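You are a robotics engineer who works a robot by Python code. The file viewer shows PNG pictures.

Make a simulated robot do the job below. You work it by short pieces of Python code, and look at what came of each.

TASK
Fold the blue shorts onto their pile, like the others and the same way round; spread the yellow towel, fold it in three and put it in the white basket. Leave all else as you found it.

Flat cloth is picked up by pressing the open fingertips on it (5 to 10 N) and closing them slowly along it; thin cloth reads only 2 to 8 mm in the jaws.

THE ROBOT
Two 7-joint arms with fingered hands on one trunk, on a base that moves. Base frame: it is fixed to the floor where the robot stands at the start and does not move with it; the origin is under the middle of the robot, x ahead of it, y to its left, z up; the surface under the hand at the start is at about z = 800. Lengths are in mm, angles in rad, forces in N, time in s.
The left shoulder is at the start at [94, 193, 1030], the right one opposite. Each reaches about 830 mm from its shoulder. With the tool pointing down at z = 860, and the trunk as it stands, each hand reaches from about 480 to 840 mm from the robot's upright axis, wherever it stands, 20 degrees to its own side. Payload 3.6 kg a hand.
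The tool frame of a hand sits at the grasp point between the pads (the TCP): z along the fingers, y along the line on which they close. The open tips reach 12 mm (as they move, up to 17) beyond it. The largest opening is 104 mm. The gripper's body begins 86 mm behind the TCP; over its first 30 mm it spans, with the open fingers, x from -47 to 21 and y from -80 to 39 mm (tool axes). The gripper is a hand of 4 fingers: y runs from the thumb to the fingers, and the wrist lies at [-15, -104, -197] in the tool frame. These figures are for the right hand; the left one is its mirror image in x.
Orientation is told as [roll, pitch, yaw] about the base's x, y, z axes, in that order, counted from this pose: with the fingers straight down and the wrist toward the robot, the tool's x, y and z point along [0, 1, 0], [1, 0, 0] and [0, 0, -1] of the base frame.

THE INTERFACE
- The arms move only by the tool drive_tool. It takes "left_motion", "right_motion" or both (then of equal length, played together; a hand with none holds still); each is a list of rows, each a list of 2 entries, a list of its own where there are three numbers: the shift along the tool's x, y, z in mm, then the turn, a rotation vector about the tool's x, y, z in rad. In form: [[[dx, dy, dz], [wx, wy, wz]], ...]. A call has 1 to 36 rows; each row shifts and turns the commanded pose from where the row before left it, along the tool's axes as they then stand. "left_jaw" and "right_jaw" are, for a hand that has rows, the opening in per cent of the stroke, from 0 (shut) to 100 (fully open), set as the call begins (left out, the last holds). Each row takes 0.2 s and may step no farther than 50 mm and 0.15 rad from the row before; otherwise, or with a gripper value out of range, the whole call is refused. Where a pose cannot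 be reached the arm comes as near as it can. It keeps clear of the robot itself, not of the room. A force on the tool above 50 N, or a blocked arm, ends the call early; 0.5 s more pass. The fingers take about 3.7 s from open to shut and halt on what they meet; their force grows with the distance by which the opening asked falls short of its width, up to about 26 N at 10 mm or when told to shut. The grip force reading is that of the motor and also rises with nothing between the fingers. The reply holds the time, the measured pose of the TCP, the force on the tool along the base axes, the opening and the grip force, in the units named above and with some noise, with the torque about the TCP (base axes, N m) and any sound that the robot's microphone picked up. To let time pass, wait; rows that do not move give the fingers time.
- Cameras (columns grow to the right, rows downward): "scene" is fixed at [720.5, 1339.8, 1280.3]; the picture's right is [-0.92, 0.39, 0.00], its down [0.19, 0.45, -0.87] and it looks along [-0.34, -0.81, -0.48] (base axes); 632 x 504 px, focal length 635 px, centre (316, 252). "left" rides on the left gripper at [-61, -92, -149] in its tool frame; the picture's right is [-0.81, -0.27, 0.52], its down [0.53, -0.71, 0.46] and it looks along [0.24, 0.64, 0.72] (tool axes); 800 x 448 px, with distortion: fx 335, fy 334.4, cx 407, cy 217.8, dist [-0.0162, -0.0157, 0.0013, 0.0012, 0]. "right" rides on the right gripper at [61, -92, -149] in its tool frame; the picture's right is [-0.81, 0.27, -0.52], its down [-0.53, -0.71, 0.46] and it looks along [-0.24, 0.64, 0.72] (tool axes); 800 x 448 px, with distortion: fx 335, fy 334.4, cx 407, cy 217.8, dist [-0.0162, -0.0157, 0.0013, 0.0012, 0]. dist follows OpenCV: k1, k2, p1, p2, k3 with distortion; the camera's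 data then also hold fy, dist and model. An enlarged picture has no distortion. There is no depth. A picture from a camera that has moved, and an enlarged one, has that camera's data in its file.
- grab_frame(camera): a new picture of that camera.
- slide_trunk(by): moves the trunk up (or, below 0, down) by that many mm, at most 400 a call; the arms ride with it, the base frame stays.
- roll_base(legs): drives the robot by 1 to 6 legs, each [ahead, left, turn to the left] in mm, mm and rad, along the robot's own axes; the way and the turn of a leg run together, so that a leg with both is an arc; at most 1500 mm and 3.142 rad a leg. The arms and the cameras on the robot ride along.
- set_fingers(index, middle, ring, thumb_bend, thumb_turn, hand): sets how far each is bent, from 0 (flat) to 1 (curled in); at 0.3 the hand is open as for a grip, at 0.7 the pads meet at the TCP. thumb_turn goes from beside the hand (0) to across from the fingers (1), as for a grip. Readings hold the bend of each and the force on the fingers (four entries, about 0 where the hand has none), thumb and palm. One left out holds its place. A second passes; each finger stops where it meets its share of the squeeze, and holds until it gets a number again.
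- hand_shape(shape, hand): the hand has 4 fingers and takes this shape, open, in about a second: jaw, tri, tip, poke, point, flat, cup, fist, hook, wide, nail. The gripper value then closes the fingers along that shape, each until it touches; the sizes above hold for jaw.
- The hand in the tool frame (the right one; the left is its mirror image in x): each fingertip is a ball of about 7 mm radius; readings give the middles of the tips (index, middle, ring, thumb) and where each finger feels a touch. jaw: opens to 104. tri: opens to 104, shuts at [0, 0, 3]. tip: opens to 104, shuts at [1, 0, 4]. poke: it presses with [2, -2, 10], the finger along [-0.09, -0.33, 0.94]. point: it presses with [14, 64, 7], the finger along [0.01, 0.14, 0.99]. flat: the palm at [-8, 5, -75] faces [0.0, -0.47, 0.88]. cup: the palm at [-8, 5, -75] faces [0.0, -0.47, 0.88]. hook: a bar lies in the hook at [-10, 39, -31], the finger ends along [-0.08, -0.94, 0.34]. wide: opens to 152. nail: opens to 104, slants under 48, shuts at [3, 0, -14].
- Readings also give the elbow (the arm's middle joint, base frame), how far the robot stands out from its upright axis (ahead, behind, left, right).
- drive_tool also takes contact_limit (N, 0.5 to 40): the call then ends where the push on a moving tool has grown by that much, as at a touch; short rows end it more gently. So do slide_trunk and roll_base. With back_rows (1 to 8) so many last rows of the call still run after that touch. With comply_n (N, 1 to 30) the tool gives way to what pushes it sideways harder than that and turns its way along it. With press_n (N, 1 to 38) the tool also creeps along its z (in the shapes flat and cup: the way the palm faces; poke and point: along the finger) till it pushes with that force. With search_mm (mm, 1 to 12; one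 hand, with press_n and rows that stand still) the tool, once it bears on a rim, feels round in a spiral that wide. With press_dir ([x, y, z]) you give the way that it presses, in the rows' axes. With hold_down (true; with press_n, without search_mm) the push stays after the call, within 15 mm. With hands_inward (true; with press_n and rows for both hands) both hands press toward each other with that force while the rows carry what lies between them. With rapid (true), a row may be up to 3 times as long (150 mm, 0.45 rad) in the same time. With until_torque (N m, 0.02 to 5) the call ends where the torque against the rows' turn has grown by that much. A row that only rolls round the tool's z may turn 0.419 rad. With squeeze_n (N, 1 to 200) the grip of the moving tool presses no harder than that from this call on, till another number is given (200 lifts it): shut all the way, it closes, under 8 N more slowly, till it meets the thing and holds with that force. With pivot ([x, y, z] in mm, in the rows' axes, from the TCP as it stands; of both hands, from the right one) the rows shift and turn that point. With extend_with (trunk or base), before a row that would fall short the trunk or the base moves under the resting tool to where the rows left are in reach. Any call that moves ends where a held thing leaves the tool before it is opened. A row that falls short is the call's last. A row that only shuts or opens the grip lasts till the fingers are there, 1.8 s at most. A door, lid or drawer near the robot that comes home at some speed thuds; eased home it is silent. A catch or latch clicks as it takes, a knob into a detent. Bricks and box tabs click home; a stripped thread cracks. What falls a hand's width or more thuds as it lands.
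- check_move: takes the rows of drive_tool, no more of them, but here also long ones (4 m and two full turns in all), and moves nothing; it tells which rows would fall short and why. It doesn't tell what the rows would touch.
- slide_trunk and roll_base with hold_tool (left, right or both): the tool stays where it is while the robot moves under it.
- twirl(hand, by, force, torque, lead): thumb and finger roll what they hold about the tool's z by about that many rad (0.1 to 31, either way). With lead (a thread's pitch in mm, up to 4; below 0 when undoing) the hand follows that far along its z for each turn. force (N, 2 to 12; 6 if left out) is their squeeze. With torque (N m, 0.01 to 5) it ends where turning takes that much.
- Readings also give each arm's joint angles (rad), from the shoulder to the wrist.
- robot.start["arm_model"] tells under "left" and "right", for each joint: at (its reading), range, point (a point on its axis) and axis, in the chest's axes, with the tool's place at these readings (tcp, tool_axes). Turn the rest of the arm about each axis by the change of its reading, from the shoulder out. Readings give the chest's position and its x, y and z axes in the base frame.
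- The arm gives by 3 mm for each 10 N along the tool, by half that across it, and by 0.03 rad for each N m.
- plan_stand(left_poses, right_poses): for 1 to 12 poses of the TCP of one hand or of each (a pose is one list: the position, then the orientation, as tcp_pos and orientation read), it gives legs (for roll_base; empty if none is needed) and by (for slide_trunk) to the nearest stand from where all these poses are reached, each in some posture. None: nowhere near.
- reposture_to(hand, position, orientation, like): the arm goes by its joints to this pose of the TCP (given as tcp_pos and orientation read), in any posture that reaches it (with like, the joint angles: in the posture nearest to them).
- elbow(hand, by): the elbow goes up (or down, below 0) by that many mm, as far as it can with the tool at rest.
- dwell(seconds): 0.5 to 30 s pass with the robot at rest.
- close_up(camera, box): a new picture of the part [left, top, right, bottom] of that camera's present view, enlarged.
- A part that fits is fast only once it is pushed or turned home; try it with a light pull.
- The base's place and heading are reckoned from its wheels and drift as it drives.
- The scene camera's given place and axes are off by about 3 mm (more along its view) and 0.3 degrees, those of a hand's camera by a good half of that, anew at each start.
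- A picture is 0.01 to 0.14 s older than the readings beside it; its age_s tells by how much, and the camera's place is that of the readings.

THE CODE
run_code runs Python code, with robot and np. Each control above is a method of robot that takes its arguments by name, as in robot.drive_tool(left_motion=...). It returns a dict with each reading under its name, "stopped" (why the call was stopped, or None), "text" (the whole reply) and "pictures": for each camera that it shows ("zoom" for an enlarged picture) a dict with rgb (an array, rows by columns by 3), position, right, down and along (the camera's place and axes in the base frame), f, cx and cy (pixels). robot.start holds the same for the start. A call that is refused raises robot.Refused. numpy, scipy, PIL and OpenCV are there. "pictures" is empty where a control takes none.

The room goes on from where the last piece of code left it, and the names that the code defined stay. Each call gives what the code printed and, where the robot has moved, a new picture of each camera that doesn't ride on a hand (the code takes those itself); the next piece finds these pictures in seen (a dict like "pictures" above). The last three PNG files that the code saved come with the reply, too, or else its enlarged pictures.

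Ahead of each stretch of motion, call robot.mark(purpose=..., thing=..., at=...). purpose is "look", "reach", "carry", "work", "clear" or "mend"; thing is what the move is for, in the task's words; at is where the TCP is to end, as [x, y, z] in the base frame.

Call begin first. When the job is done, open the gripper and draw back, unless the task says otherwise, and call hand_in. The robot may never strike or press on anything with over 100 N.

Request:
begin()

```text
The code runs in /workdir/runs/start0.
t: 0.0
left_tcp_pos: [298.8, 427.0, 1020.9]
left_orientation: [-0.002, -0.002, 0.0]
left_ft_force: [0.0, 0.0, 0.0]
left_torque: [0.0, 0.0, 0.0]
left_grip_width: 103.6
left_gripper_force: 0.0
left_shape: jaw
left_bend: [0.3, 0.3, 0.3, 0.3, 0.97]
left_finger forces: [0.0, 0.0, 0.1, 0.1, 0.0, 0.1]
left_fingertips: [[-6.7, 57.9, 2.9], [11.2, 58.6, 4.3], [28.3, 60.3, 0.3], [0.2, -59.1, 1.6]]
left_joint angles: [2.028, 2.173, -0.766, 2.189, 1.969, -1.384, 0.161]
left_elbow: [-60.0, 461.0, 1079.0]
right_tcp_pos: [417.7, 45.2, 972.6]
right_orientation: [0.0, 0.0, 0.0]
right_ft_force: [0.0, 0.0, 0.0]
right_torque: [0.0, 0.0, 0.0]
right_grip_width: 103.6
right_gripper_force: 0.1
right_shape: jaw
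right_bend: [0.3, 0.3, 0.3, 0.3, 0.97]
right_finger forces: [0.1, 0.0, 0.0, 0.0, 0.2, 0.0]
right_fingertips: [[5.5, 57.5, 2.9], [-10.6, 59.2, 3.4], [-27.8, 58.6, -0.5], [0.0, -59.1, 2.1]]
right_joint angles: [2.674, 0.29, -1.482, 2.131, -1.695, 1.693, -1.316]
right_elbow: [367.0, -254.0, 1171.0]
trunk travel left (down, up): [-258.0, 278.0]
robot x, y, heading: [3.0, -1.5, 0.001]
stands out: [490.0, 290.0, 530.0, 320.0]
chest position: [78.3, 0.0, 1042.1]
chest axes: [[0.8053, 0.0, -0.5928], [0.0, 1.0, 0.0], [0.5928, 0.0, 0.8053]]
at 0 s; pictures: scene
```

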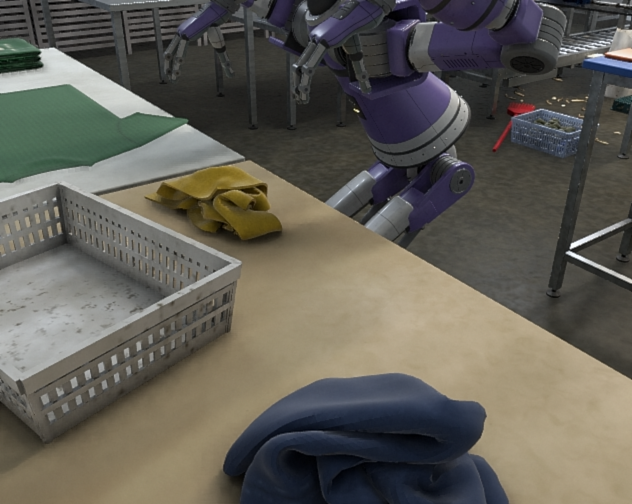

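```python
from PIL import Image
import cv2
print(robot.start.keys())
def save(p,name,scale=1):
    im=Image.fromarray(p['rgb'])
    if scale!=1: im=im.resize((int(im.width*scale),int(im.height*scale)),Image.LANCZOS)
    im.save(name)
P={}
for c in ['left','right','scene']:
    r=robot.grab_frame(camera=c)
    P[c]=r['pictures'][c]
    save(P[c],c+'.png',2)
    print({k:v for k,v in P[c].items() if k!='rgb'})
print(robot.start['arm_model'])
print(r.keys())
```

```text
dict_keys(['stopped', 'text', 't', 'left_tcp_pos', 'left_orientation', 'left_ft_force', 'left_torque', 'left_grip_width', 'left_gripper_force', 'left_shape', 'left_bend', 'left_finger forces', 'left_fingertips', 'left_joint angles', 'left_elbow', 'right_tcp_pos', 'right_orientation', 'right_ft_force', 'right_torque', 'right_grip_width', 'right_gripper_force', 'right_shape', 'right_bend', 'right_finger forces', 'right_fingertips', 'right_joint angles', 'right_elbow', 'trunk travel left (down, up)', 'robot x, y, heading', 'stands out', 'chest position', 'chest axes', 'pictures', 'arm_model'])
{'position': array([ 207.2,  365.3, 1171. ]), 'right': array([-0.2735, -0.8114, -0.5167]), 'down': array([-0.7122,  0.5318, -0.4581]), 'along': array([ 0.6464,  0.2427, -0.7234]), 'f': 335.0, 'cx': 407.0, 'cy': 217.8, 'fy': 334.4, 'dist': array([-0.0162, -0.0157,  0.0013,  0.0012,  0.    ]), 'model': 'radial', 'age_s': 0.045}
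{'position': array([ 324.7,  105.3, 1122.7]), 'right': array([ 0.2745, -0.8103,  0.5177]), 'down': array([-0.7133, -0.5327, -0.4555]), 'along': array([ 0.6449, -0.2443, -0.7242]), 'f': 335.0, 'cx': 407.0, 'cy': 217.8, 'fy': 334.4, 'dist': array([-0.0162, -0.0157,  0.0013,  0.0012,  0.    ]), 'model': 'radial', 'age_s': 0.032}
{'position': array([ 720.5, 1339.8, 1280.3]), 'right': array([-0.9201,  0.3918,  0.    ]), 'down': array([ 0.1897,  0.4455, -0.8749]), 'along': array([-0.3428, -0.805 , -0.4842]), 'f': 634.7, 'cx': 316.0, 'cy': 252.0, 'age_s': 0.036}
{'left': {'at': [2.02737, 2.17328, -0.76637, 2.18794, 1.96838, -1.38405, 0.16057], 'range': [[-1.15192, 2.96706], [-0.40143, 2.56563], [-2.56563, 2.56563], [0.03491, 2.51327], [-2.86234, 2.86234], [-2.00713, 2.00713], [-3.00197, 3.00197]], 'point': [[20.0, 124.6, 0.0], [20.0, 192.6, 0.0], [-27.6, 269.7, -23.4], [-133.0, 461.1, -51.7], [-100.0, 472.9, 38.3], [-11.2, 442.3, 210.2], [41.6, 442.3, 194.5]], 'axis': [[0.0, -1.0, 0.0], [-0.4408, 0.0, 0.8976], [0.5087, -0.8239, 0.2498], [0.8385, 0.4083, -0.3609], [-0.4537, 0.1563, -0.8773], [-0.0463, -0.9873, -0.1519], [-0.9587, 0.0012, 0.2843]], 'slides': [False, False, False, False, False, False, False], 'tcp': [190.1, 427.0, 113.7], 'tool_axes': [[0.0009, 1.0, -0.0014], [0.804, 0.0001, 0.5946], [0.5946, -0.0016, -0.804]]}, 'right': {'at': [2.67437, 0.29025, -1.48178, 2.13052, -1.69454, 1.69262, -1.3158], 'range': [[-1.15192, 2.96706], [-0.40143, 2.56563], [-2.56563, 2.56563], [0.03491, 2.51327], [-2.86234, 2.86234], [-2.00713, 2.00713], [-3.00197, 3.00197]], 'point': [[20.0, -124.6, 0.0], [20.0, -192.6, 0.0], [60.4, -219.4, 80.1], [156.1, -254.0, 275.5], [150.2, -157.8, 282.3], [113.4, 30.3, 242.2], [166.1, 30.3, 226.5]], 'axis': [[0.0, -1.0, 0.0], [0.8928, 0.0, -0.4504], [0.4316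, -0.2861, 0.8555], [-0.9008, -0.0852, 0.4259], [-0.1877, 0.9607, -0.2047], [-0.2775, -0.2518, -0.9271], [0.958, -0.0004, -0.2866]], 'slides': [False, False, False, False, False, False, False], 'tcp': [314.5, 45.2, 145.3], 'tool_axes': [[0.0005, 1.0, 0.0003], [0.8055, -0.0006, 0.5926], [0.5926, -0.0001, -0.8055]]}}
dict_keys(['stopped', 'text', 'taken', 'pictures'])
at 0 s; pictures: left.png, right.png, scene.png
```

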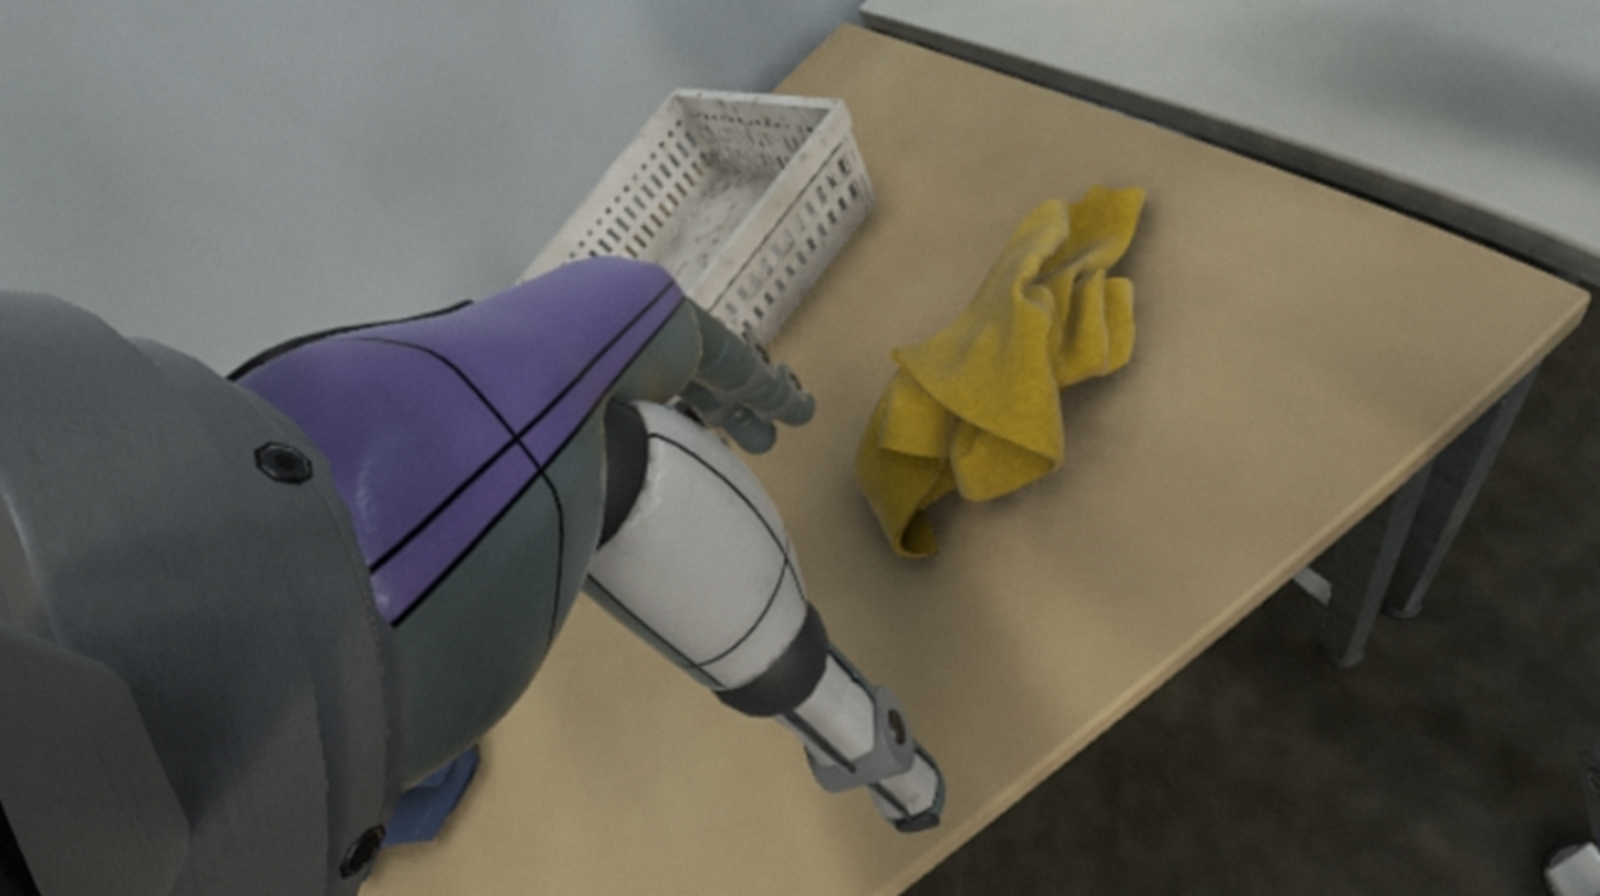

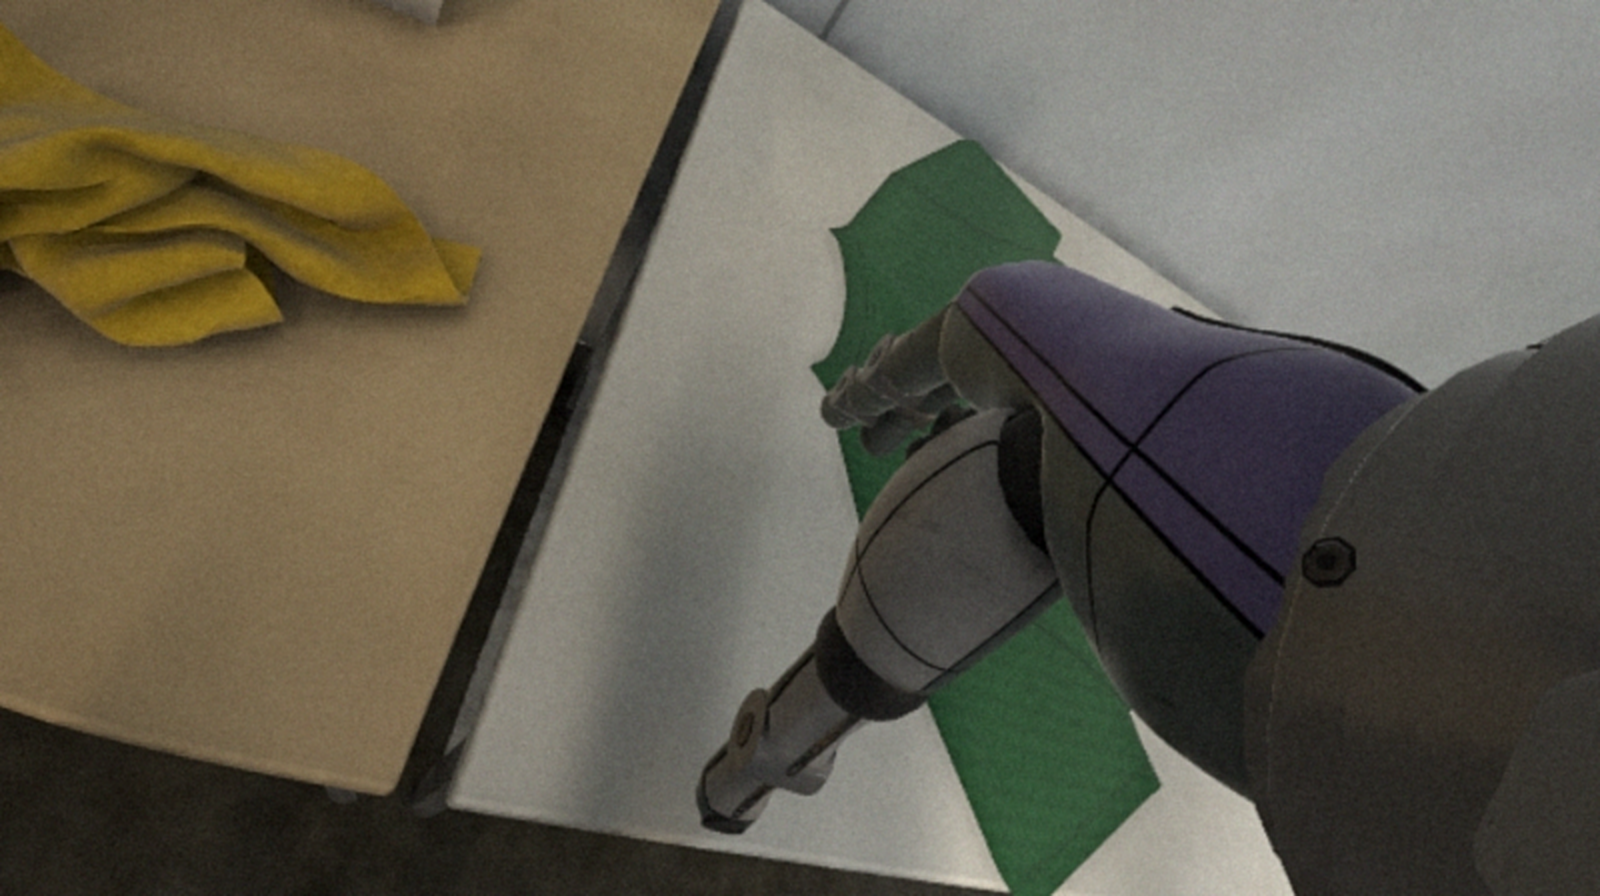

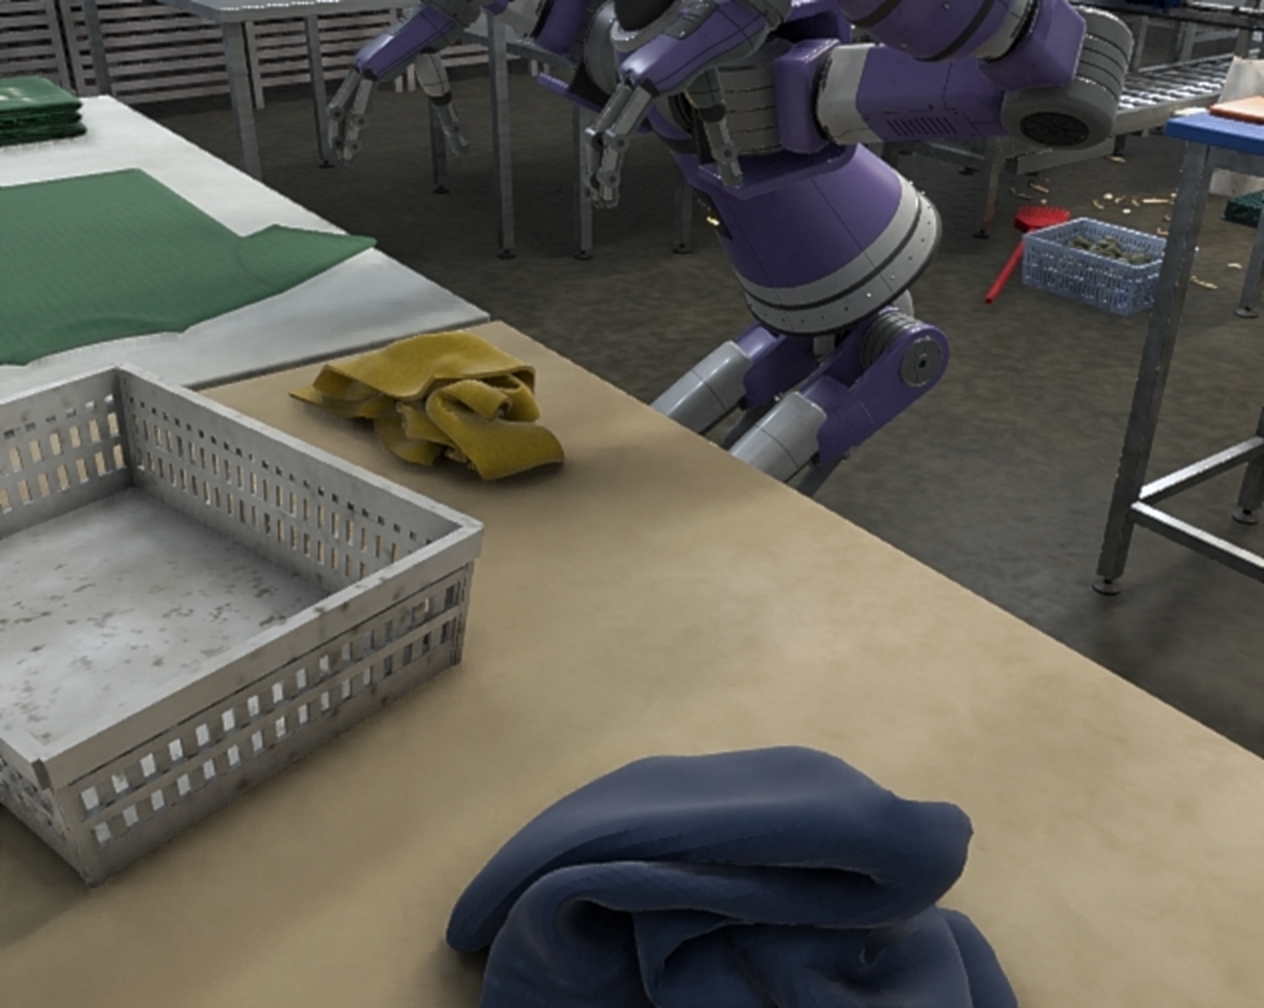

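```python
from scipy.spatial.transform import Rotation as Rot
from PIL import ImageDraw
def proj(p,X):
    X=np.asarray(X,float); d=X-np.asarray(p['position'])
    x=d@np.asarray(p['right']); y=d@np.asarray(p['down']); z=d@np.asarray(p['along'])
    zz=np.where(z>1,z,np.nan)
    x=x/zz;y=y/zz
    if p.get('dist') is not None:
        k1,k2,p1,p2,k3=p['dist']; r2=x*x+y*y
        r2=np.where(r2<3,r2,np.nan)
        f=1+k1*r2+k2*r2**2+k3*r2**3
        x,y=x*f+2*p1*x*y+p2*(r2+2*x*x), y*f+p1*(r2+2*y*y)+2*p2*x*y
    return np.stack([p['cx']+p['f']*x,p['cy']+p.get('fy',p['f'])*y],-1)
def ray(p,uv):
    u,v=uv
    x=(u-p['cx'])/p['f']; y=(v-p['cy'])/p.get('fy',p['f'])
    if p.get('dist') is not None:
        K=np.array([[p['f'],0,p['cx']],[0,p.get('fy',p['f']),p['cy']],[0,0,1]])
        x,y=cv2.undistortPointsIter(np.array([[[u,v]]],float),K,np.array(p['dist']),None,None,(3,50,1e-9))[0,0]
    d=x*np.asarray(p['right'])+y*np.asarray(p['down'])+np.asarray(p['along'])
    return d/np.linalg.norm(d)
def bp(p,uv,z=800,s=1):
    d=ray(p,(uv[0]/s,uv[1]/s)); o=np.asarray(p['position'])
    return o+d*(z-o[2])/d[2]
def tri(obs):
    A=np.zeros((3,3));b=np.zeros(3)
    for p,uv in obs:
        d=ray(p,uv);o=np.asarray(p['position']);M=np.eye(3)-np.outer(d,d);A+=M;b+=M@o
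    X=np.linalg.solve(A,b)
    return X,[float(np.linalg.norm(np.cross(X-np.asarray(p['position']),ray(p,uv)))) for p,uv in obs]
def ortho(p,xr,yr,z=800,s=1.0,grid=100,name=None,gain=1):
    # up=+x, left=+y
    xs=np.arange(xr[1],xr[0],-1/s); ys=np.arange(yr[1],yr[0],-1/s)
    X,Y=np.meshgrid(xs,ys,indexing='ij')
    uv=proj(p,np.stack([X,Y,np.full_like(X,z)],-1)); uv=np.nan_to_num(uv,nan=-10)
    im=cv2.remap(p['rgb'],(uv[...,0]-0.5).astype('float32'),(uv[...,1]-0.5).astype('float32'),cv2.INTER_CUBIC)
    im=np.clip(im.astype(float)*gain,0,255).astype('uint8')
    I=Image.fromarray(im)
    if grid:
        D=ImageDraw.Draw(I,'RGBA')
        for x in np.arange(np.ceil(xr[0]/grid)*grid,xr[1],grid):
            r=(xr[1]-x)*s; D.line([(0,r),(I.width,r)],fill=(255,255,255,70)); D.text((2,r),str(int(x)),fill=(255,0,0,255))
        for y in np.arange(np.ceil(yr[0]/grid)*grid,yr[1],grid):
            c=(yr[1]-y)*s; D.line([(c,0),(c,I.height)],fill=(255,255,255,70)); D.text((c+2,2),str(int(y)),fill=(255,0,0,255))
    if name: I.save(name)
    return I
for c in P: ortho(P[c],(100,1200),(-900,1300),s=0.7,name='o_'+c+'.png')
```

```text
at 0 s; pictures: o_left.png, o_right.png, o_scene.png
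```

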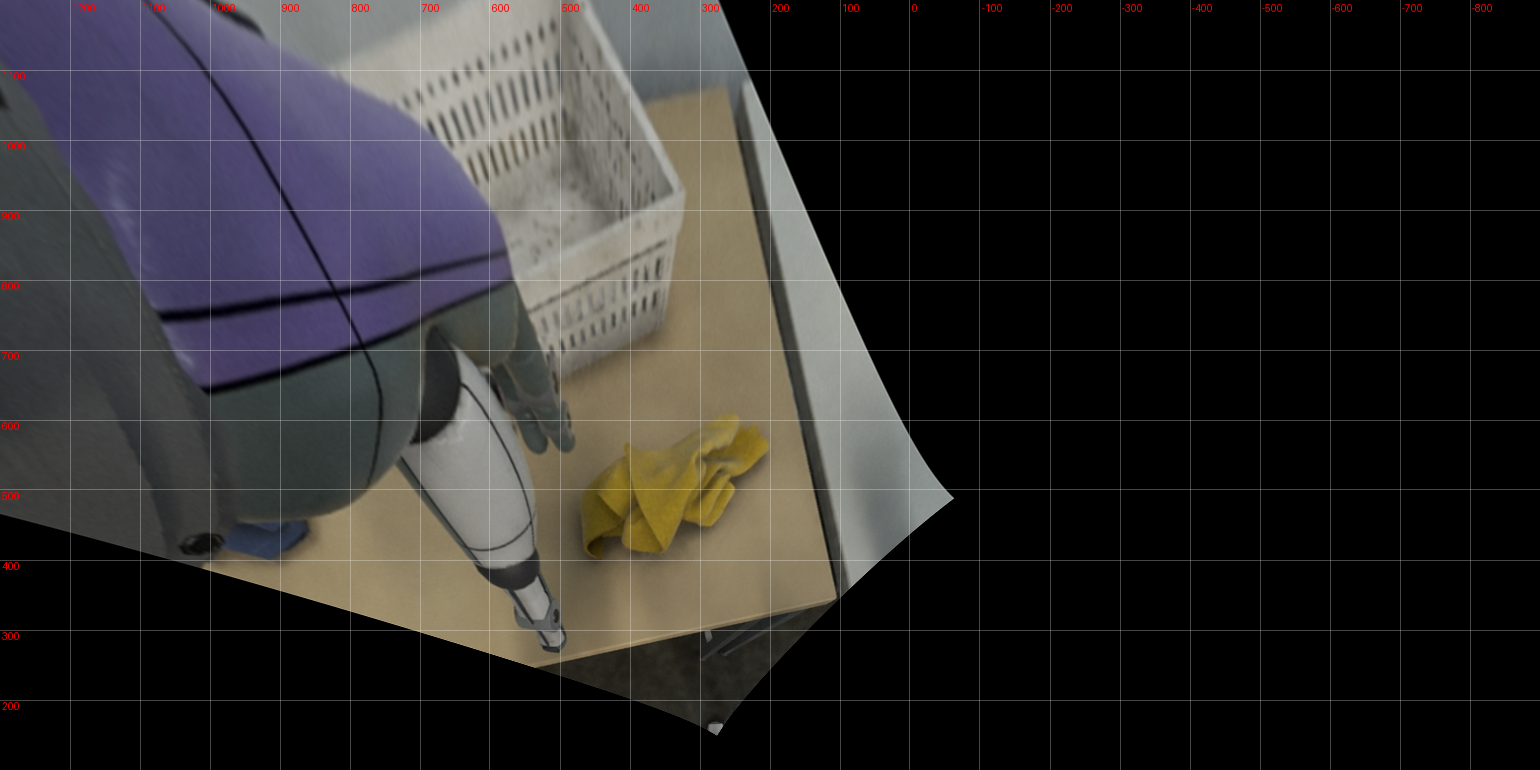

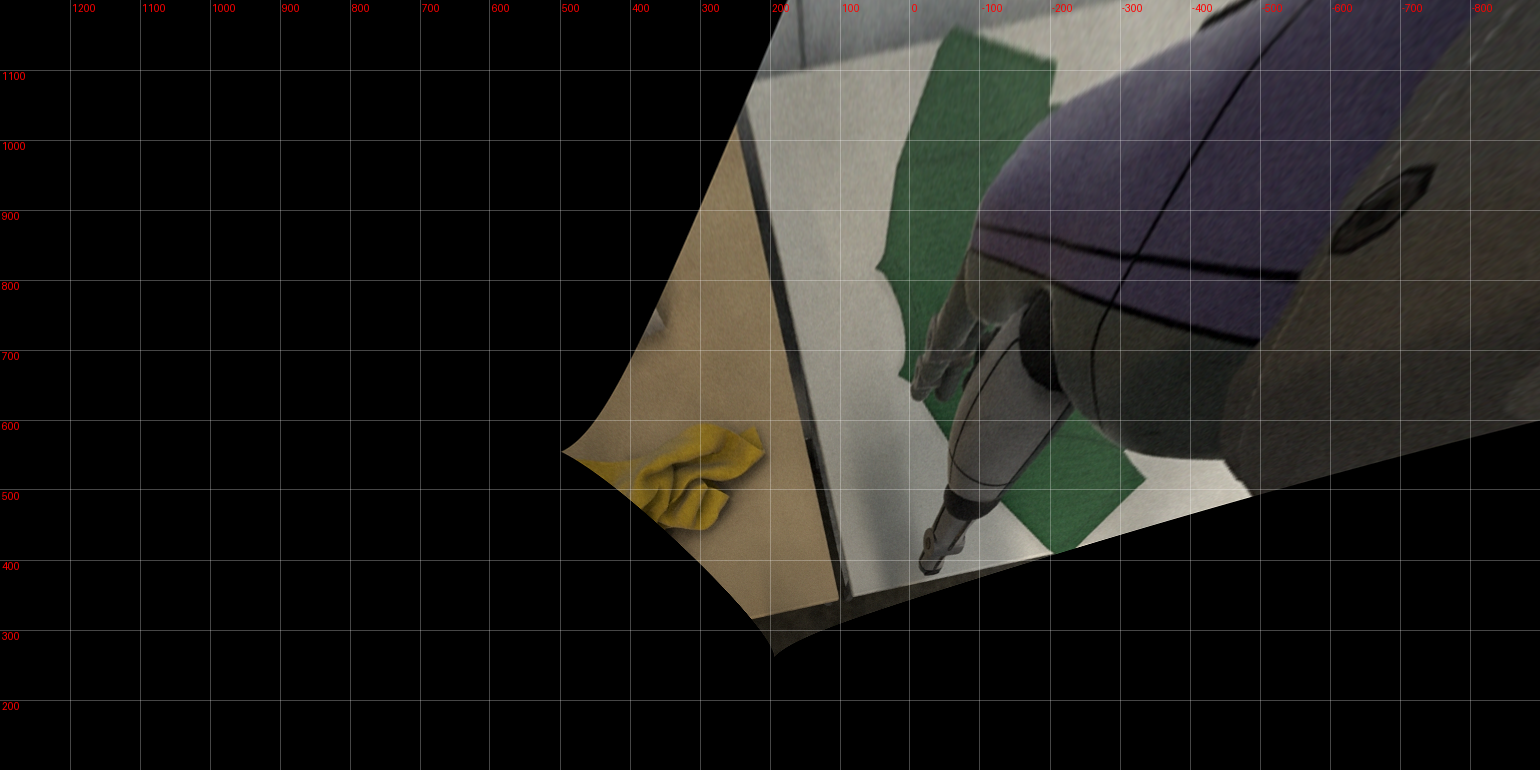

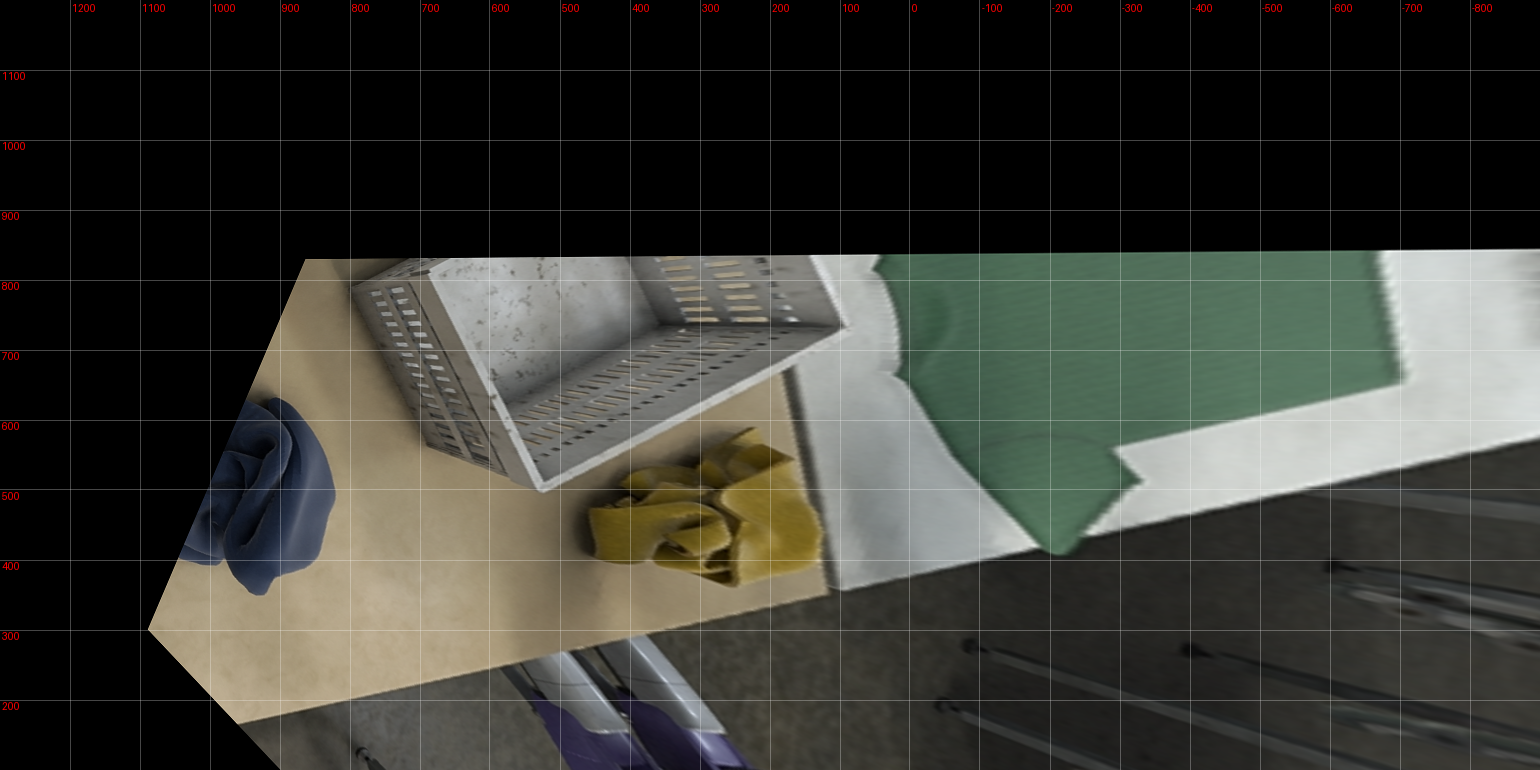

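```python
print(tri([(P['left'],(1590/2,293/2)),(P['right'],(393/2,795/2)),(P['scene'],(499/2,321/2))]))
print(tri([(P['left'],(1590/2,293/2)),(P['right'],(393/2,795/2))]))
print('towel corner',tri([(P['left'],(1145/2,190/2)),(P['right'],(465/2,303/2))]))
print('basket foot',tri([(P['left'],(876/2,203/2)),(P['right'],(437/2,24/2))]))
print('basket rim',tri([(P['left'],(843/2,100/2)),(P['scene'],(120/2,367/2))]))
for uv in [(499,321),(1264,760),(800,492)]: print(bp(P['scene'],uv,s=2))
for uv in [(1590,293),(875,896),(848,25)]: print(bp(P['left'],uv,s=2))
z=robot.close_up(camera='scene',box=[200,330,540,504]);save(z['pictures']['zoom'],'z1.png',1.5)
z=robot.close_up(camera='scene',box=[130,140,300,260]);save(z['pictures']['zoom'],'z2.png',1.5)
z=robot.close_up(camera='scene',box=[0,10,130,100]);save(z['pictures']['zoom'],'z3.png',1.5)
print({k:(v if k!='rgb' else v.shape) for k,v in z['pictures']['zoom'].items()})
```

```text
(array([347.19416553, 101.31533709, 793.61782034]), [1.9923402969026147, 2.720892789623945, 0.9905676255609512])
(array([346.20018001, 102.24717949, 796.72692009]), [2.107200170473069, 2.107200170473065])
towel corner (array([549.34333933, 205.80345905, 810.03987804]), [1.9748758450600683, 1.9748758450600665])
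basket foot (array([741.41878935, 354.18442331, 795.45621092]), [0.029714255943177365, 0.029714255943326363])
basket rim (array([729.9315896 , 334.32812421, 896.52023564]), [3.92868366992441, 3.928683669924247])
[353.31196906 118.80300418 800.        ]
[166.0474993  961.68412627 800.        ]
[249.85232227 575.48654916 800.        ]
[346.91908017 105.34649569 800.        ]
[250.40685511 548.60073295 800.        ]
[1064.03187038  262.74319912  800.        ]
{'position': array([ 720.5, 1339.8, 1280.3]), 'right': array([-0.9201,  0.3918,  0.    ]), 'down': array([ 0.1897,  0.4455, -0.8749]), 'along': array([-0.3428, -0.805 , -0.4842]), 'f': 3085.6, 'cx': 1536.2, 'cy': 1209.7, 'age_s': 0.036, 'rgb': (504, 632, 3)}
at 0 s; pictures: z1.png, z2.png, z3.png
```

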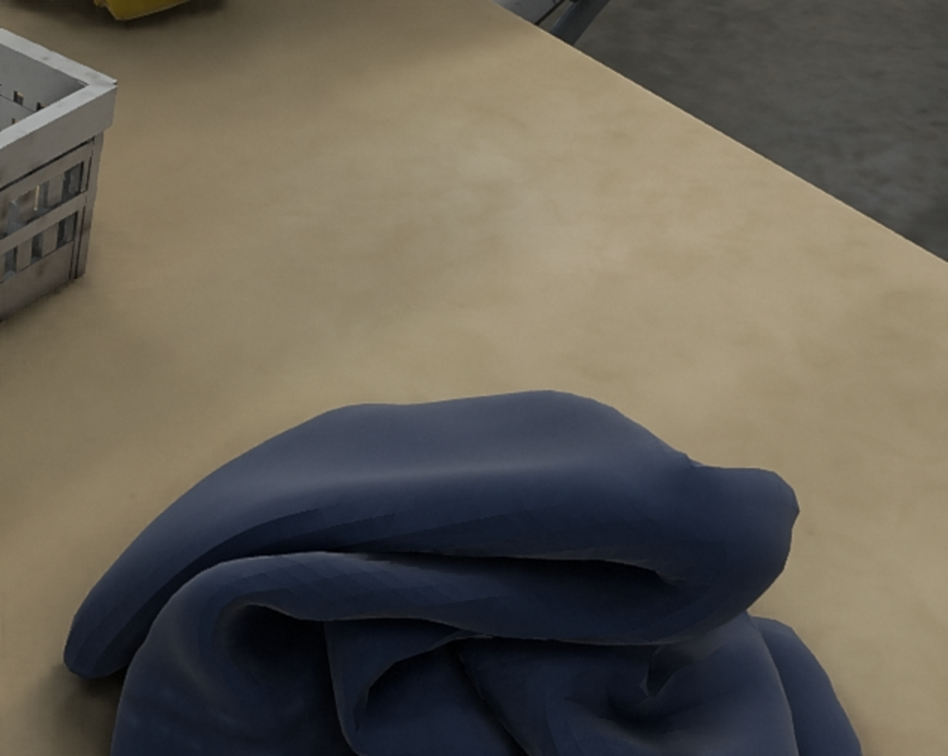

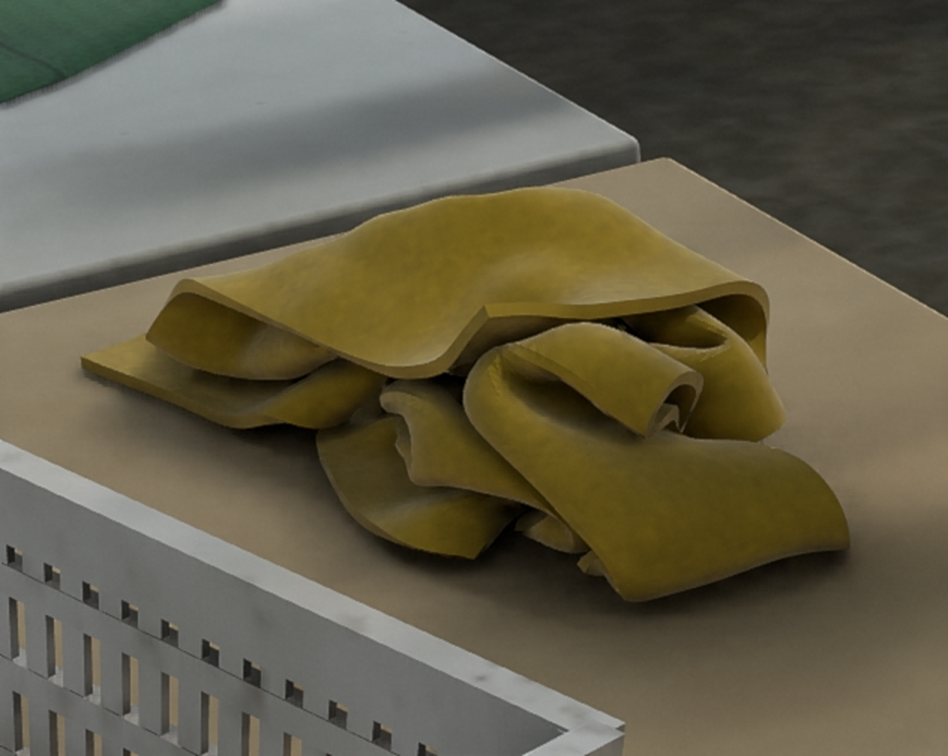

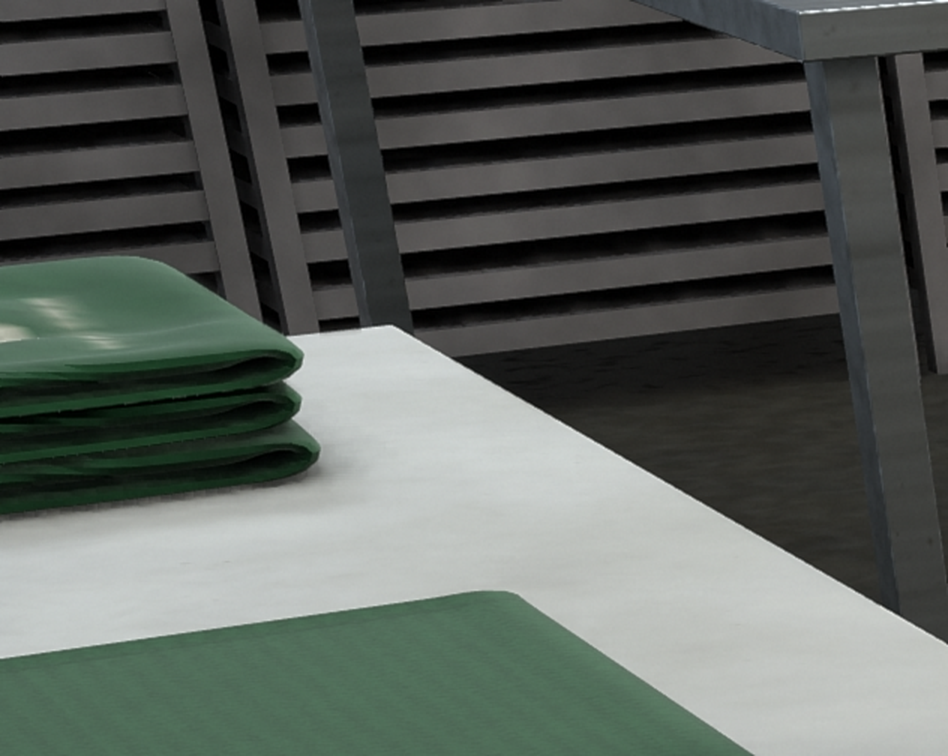

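```python
for uv in [(1107,588),(1245,518),(1245,316),(1120,312),(990,300)]: print(uv,bp(P['scene'],uv,z=0,s=2))
for z in (750,800,850,900): print(bp(P['scene'],(1168,118),z=z,s=2))
ZT=795
a=bp(P['scene'],(499,321),ZT,2);b=bp(P['scene'],(1264,760),ZT,2);print(a,b,np.arctan2(-(b-a)[0],(b-a)[1]))
a=bp(P['left'],(1590,293),ZT,2);b=bp(P['left'],(875,896),ZT,2);print(a,b,np.arctan2(-(b-a)[0],(b-a)[1]))
ortho(P['scene'],(-1500,700),(-1500,1300),z=0,s=0.45,grid=200,name='floor.png',gain=1.5)
z=robot.close_up(camera='scene',box=[300,0,632,265]);save(z['pictures']['zoom'],'z1.png',2)
z=robot.close_up(camera='left',box=[150,330,330,448]);save(z['pictures']['zoom'],'z2.png',1.5)
```

```text
(1107, 588) [-872.60806318 -145.54020675    0.        ]
(1245, 518) [-1314.68156482  -243.91291751     0.        ]
(1245, 316) [-2222.65981376 -1121.6069448      0.        ]
(1120, 312) [-1918.22620846 -1286.38034124     0.        ]
(990, 300) [-1637.31667908 -1514.79683956     0.        ]
[-1197.37447679  -544.13668065   750.        ]
[-1016.54527852  -366.50735002   800.        ]
[-835.71608026 -188.87801939  850.        ]
[-654.886882    -11.24868876  900.        ]
[349.4894828  106.09222971 795.        ] [160.27555988 957.74787941 795.        ] 0.2186209566408675
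[348.80208664 101.84307919 795.        ] [250.98915774 551.07109324 795.        ] 0.21438941407228357
at 0 s; pictures: floor.png, z1.png, z2.png
```

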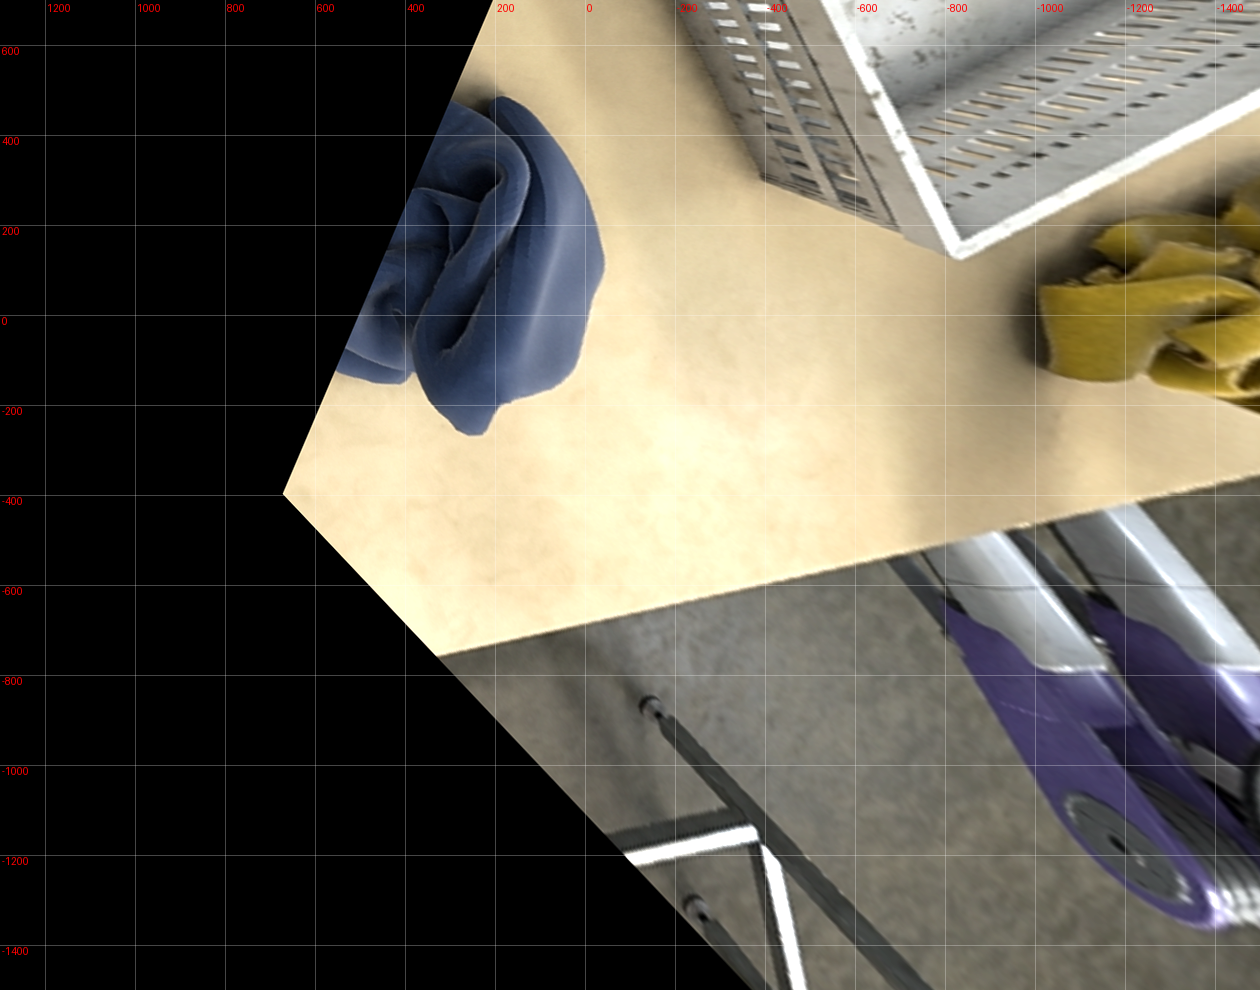

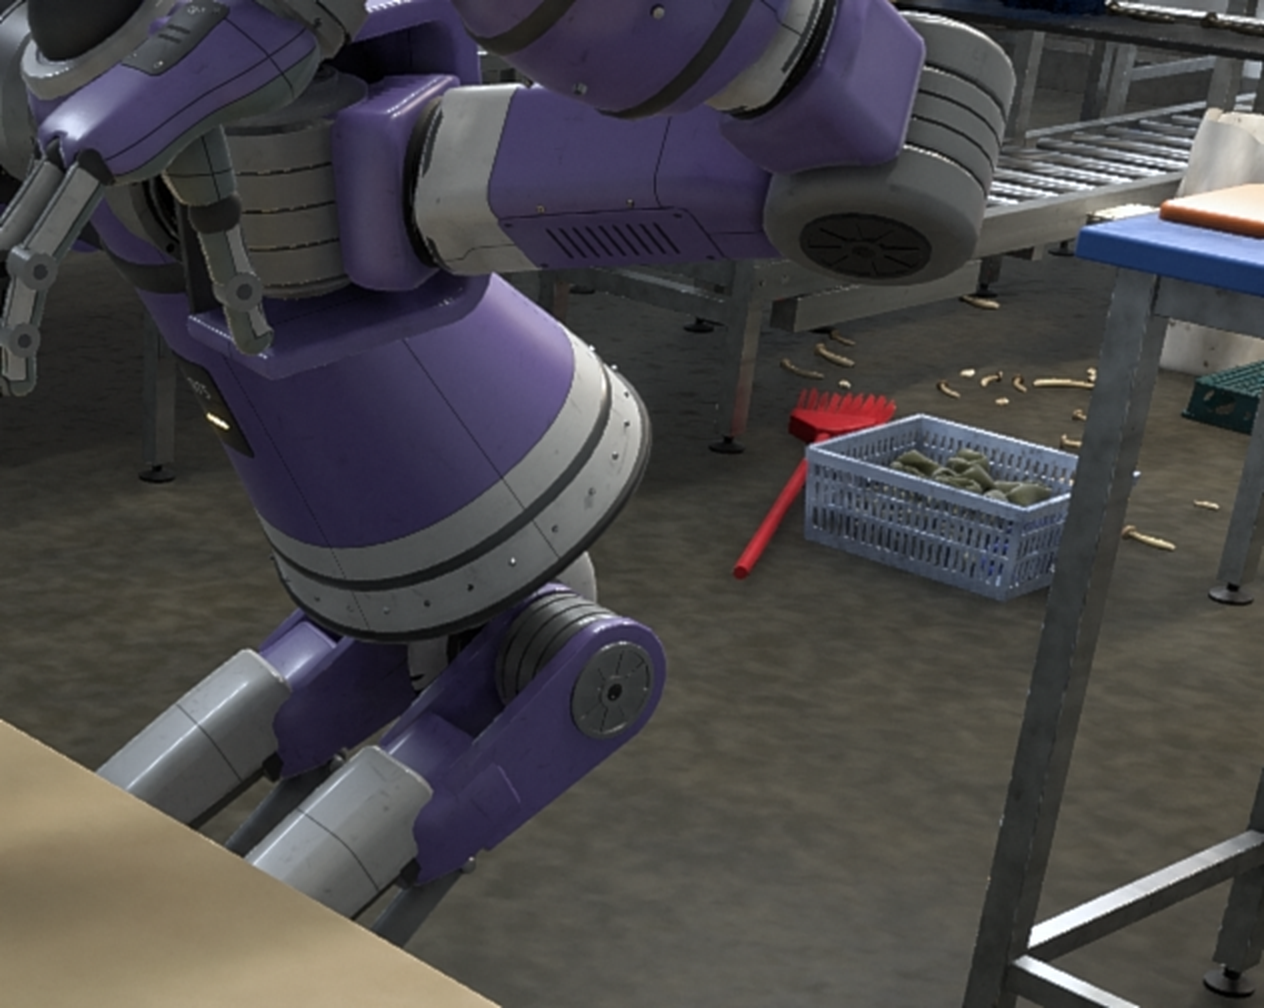

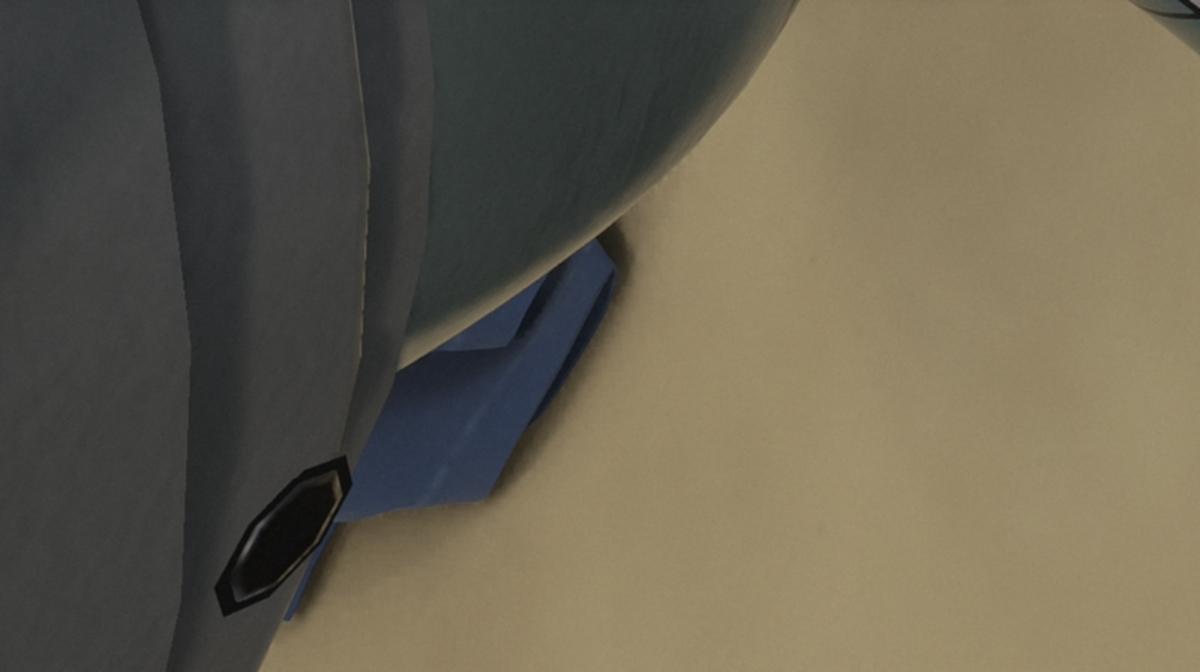

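```python
TH=0.217
RT=Rot.from_euler('z',TH).as_matrix()
def W(p): return RT@np.asarray(p,float)      # table frame (u,v,z) -> base
def T(p): return RT.T@np.asarray(p,float)
R0=np.array([[0,1,0],[1,0,0],[0,0,-1.]]).T
S=dict(robot.start)
def upd(r):
    global S
    for k,v in r.items():
        if k!='pictures': S[k]=v
    return r
def pose(h):
    return T(S[h+'_tcp_pos']), RT.T@Rot.from_euler('xyz',S[h+'_orientation']).as_matrix()@R0
def ori(yaw=0,pitch=0,roll=0):
    # table frame; pitch<0 tilts the fingers ahead
    return Rot.from_euler('xyz',[roll,pitch,yaw]).as_matrix()@R0
def eul(R): return Rot.from_matrix(R@R0.T).as_euler('xyz')
def wpose(p,R): return list(map(float,W(p)))+list(map(float,eul(RT@R)))
def base():
    x,y,h=S['robot x, y, heading']; t=T([x,y,0]); return t[0],t[1],h-TH
def status():
    print('t',S['t'],'stopped',S['stopped'],'base',np.round(base(),3),'trunk',S['trunk travel left (down, up)'])
    for h in ('left','right'):
        p,R=pose(h)
        print(h,np.round(p,1),'rpy',np.round(eul(R),3),'F',np.round(T(S[h+'_ft_force']),1),'w',S[h+'_grip_width'],'gf',S[h+'_gripper_force'],'ff',S[h+'_finger forces'],'elb',np.round(T(S[h+'_elbow'])),'q',np.round(S[h+'_joint angles'],2))
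def toT(p):
    q=dict(p)
    for k in ('position','right','down','along'): q[k]=T(p[k])
    return q
PIC={}
def grab(c,key=None,name=None,scale=2,gain=1):
    p=toT(robot.grab_frame(camera=c)['pictures'][c])
    if key: PIC[key]=p
    if name:
        q=dict(p); q['rgb']=np.clip(p['rgb']*float(gain),0,255).astype('uint8'); save(q,name,scale)
    return p
def zoom(c,box,key=None,name=None,scale=1.5,gain=1):
    p=toT(robot.close_up(camera=c,box=[int(b) for b in box])['pictures']['zoom'])
    if key: PIC[key]=p
    if name:
        q=dict(p); q['rgb']=np.clip(p['rgb']*float(gain),0,255).astype('uint8'); save(q,name,scale)
    return p
for c in P: PIC['start_'+c]=toT(P[c])
def leg_to(u,v,h=0):
    bu,bv,bh=base(); phi=h-bh
    d=Rot.from_euler('z',-bh-phi/2).as_matrix()@np.array([u-bu,v-bv,0])
    if abs(phi)>1e-4: d=d*(phi/2)/np.sin(phi/2)
    return [float(d[0]),float(d[1]),float(phi)]
def mark(purpose,thing,at): robot.mark(purpose=purpose,thing=thing,at=[float(x) for x in W(at)])
status()
print(leg_to(-20,800))
mark('reach','blue shorts',[-20+418,800+45,973])
r=upd(robot.roll_base(legs=[leg_to(-20,800)]));print(r['text'])
status()
grab('left','a_l','l.png');grab('right','a_r','r.png')
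```

```text
t 0.0 stopped None base [ 2.607 -2.111 -0.216] trunk [-258.0, 278.0]
left [ 383.7  352.7 1020.9] rpy [-0.002 -0.002 -0.217] F [0. 0. 0.] w 103.6 gf 0.0 ff [0.0, 0.0, 0.1, 0.1, 0.0, 0.1] elb [  41.  463. 1079.] q [ 2.03  2.17 -0.77  2.19  1.97 -1.38  0.16]
right [417.6 -45.8 972.6] rpy [ 0.     0.    -0.217] F [0. 0. 0.] w 103.6 gf 0.1 ff [0.1, 0.0, 0.0, 0.0, 0.2, 0.0] elb [ 304. -327. 1171.] q [ 2.67  0.29 -1.48  2.13 -1.7   1.69 -1.32]
[-109.14668681024239, 796.5481675404114, 0.216]
t: 7.4
left_tcp_pos: [-5.3, 1238.6, 1021.0]
left_orientation: [-0.002, -0.002, 0.239]
left_ft_force: [0.0, -0.3, 0.1]
left_torque: [0.03, 0.01, 0.02]
left_grip_width: 103.6
left_gripper_force: 0.1
left_shape: jaw
left_bend: [0.3, 0.3, 0.3, 0.3, 0.97]
left_finger forces: [0.0, 0.0, 0.1, 0.1, 0.0, 0.0]
left_fingertips: [[-6.7, 57.9, 2.9], [11.2, 58.6, 4.3], [28.3, 60.3, 0.3], [0.2, -59.1, 1.6]]
left_joint angles: [2.028, 2.173, -0.766, 2.189, 1.969, -1.384, 0.161]
left_elbow: [-361.0, 1187.0, 1079.0]
right_tcp_pos: [200.9, 896.1, 972.6]
right_orientation: [0.0, 0.0, 0.239]
right_ft_force: [0.4, 0.0, -0.3]
right_torque: [0.01, 0.03, 0.0]
right_grip_width: 103.6
right_gripper_force: 0.1
right_shape: jaw
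right_bend: [0.3, 0.3, 0.3, 0.3, 0.97]
right_finger forces: [0.0, 0.0, 0.1, 0.1, 0.0, 0.0]
right_fingertips: [[5.5, 57.5, 2.9], [-10.6, 59.2, 3.4], [-27.8, 58.6, -0.5], [0.0, -59.1, 2.1]]
right_joint angles: [2.674, 0.29, -1.482, 2.131, -1.695, 1.693, -1.316]
right_elbow: [223.0, 594.0, 1171.0]
trunk travel left (down, up): [-258.0, 278.0]
robot x, y, heading: [-194.0, 755.3, 0.239]
stands out: [490.0, 290.0, 530.0, 320.0]
chest position: [-118.1, 771.5, 1042.1]
chest axes: [[0.7823, 0.1915, -0.5928], [-0.2374, 0.9714, 0.0004], [0.5759, 0.1404, 0.8054]]
t 7.4 stopped None base [-2.68330e+01  7.79355e+02  2.20000e-02] trunk [-258.0, 278.0]
left [ 261.5 1210.7 1021. ] rpy [-0.002 -0.002  0.022] F [-0.1 -0.3  0.1] w 103.6 gf 0.1 ff [0.0, 0.0, 0.1, 0.1, 0.0, 0.0] elb [ -97. 1237. 1079.] q [ 2.03  2.17 -0.77  2.19  1.97 -1.38  0.16]
right [389.1 831.8 972.6] rpy [0.    0.    0.022] F [ 0.4 -0.1 -0.3] w 103.6 gf 0.1 ff [0.0, 0.0, 0.1, 0.1, 0.0, 0.0] elb [ 346.  532. 1171.] q [ 2.67  0.29 -1.48  2.13 -1.7   1.69 -1.32]
at 7 s; pictures: scene, l.png, r.png
```

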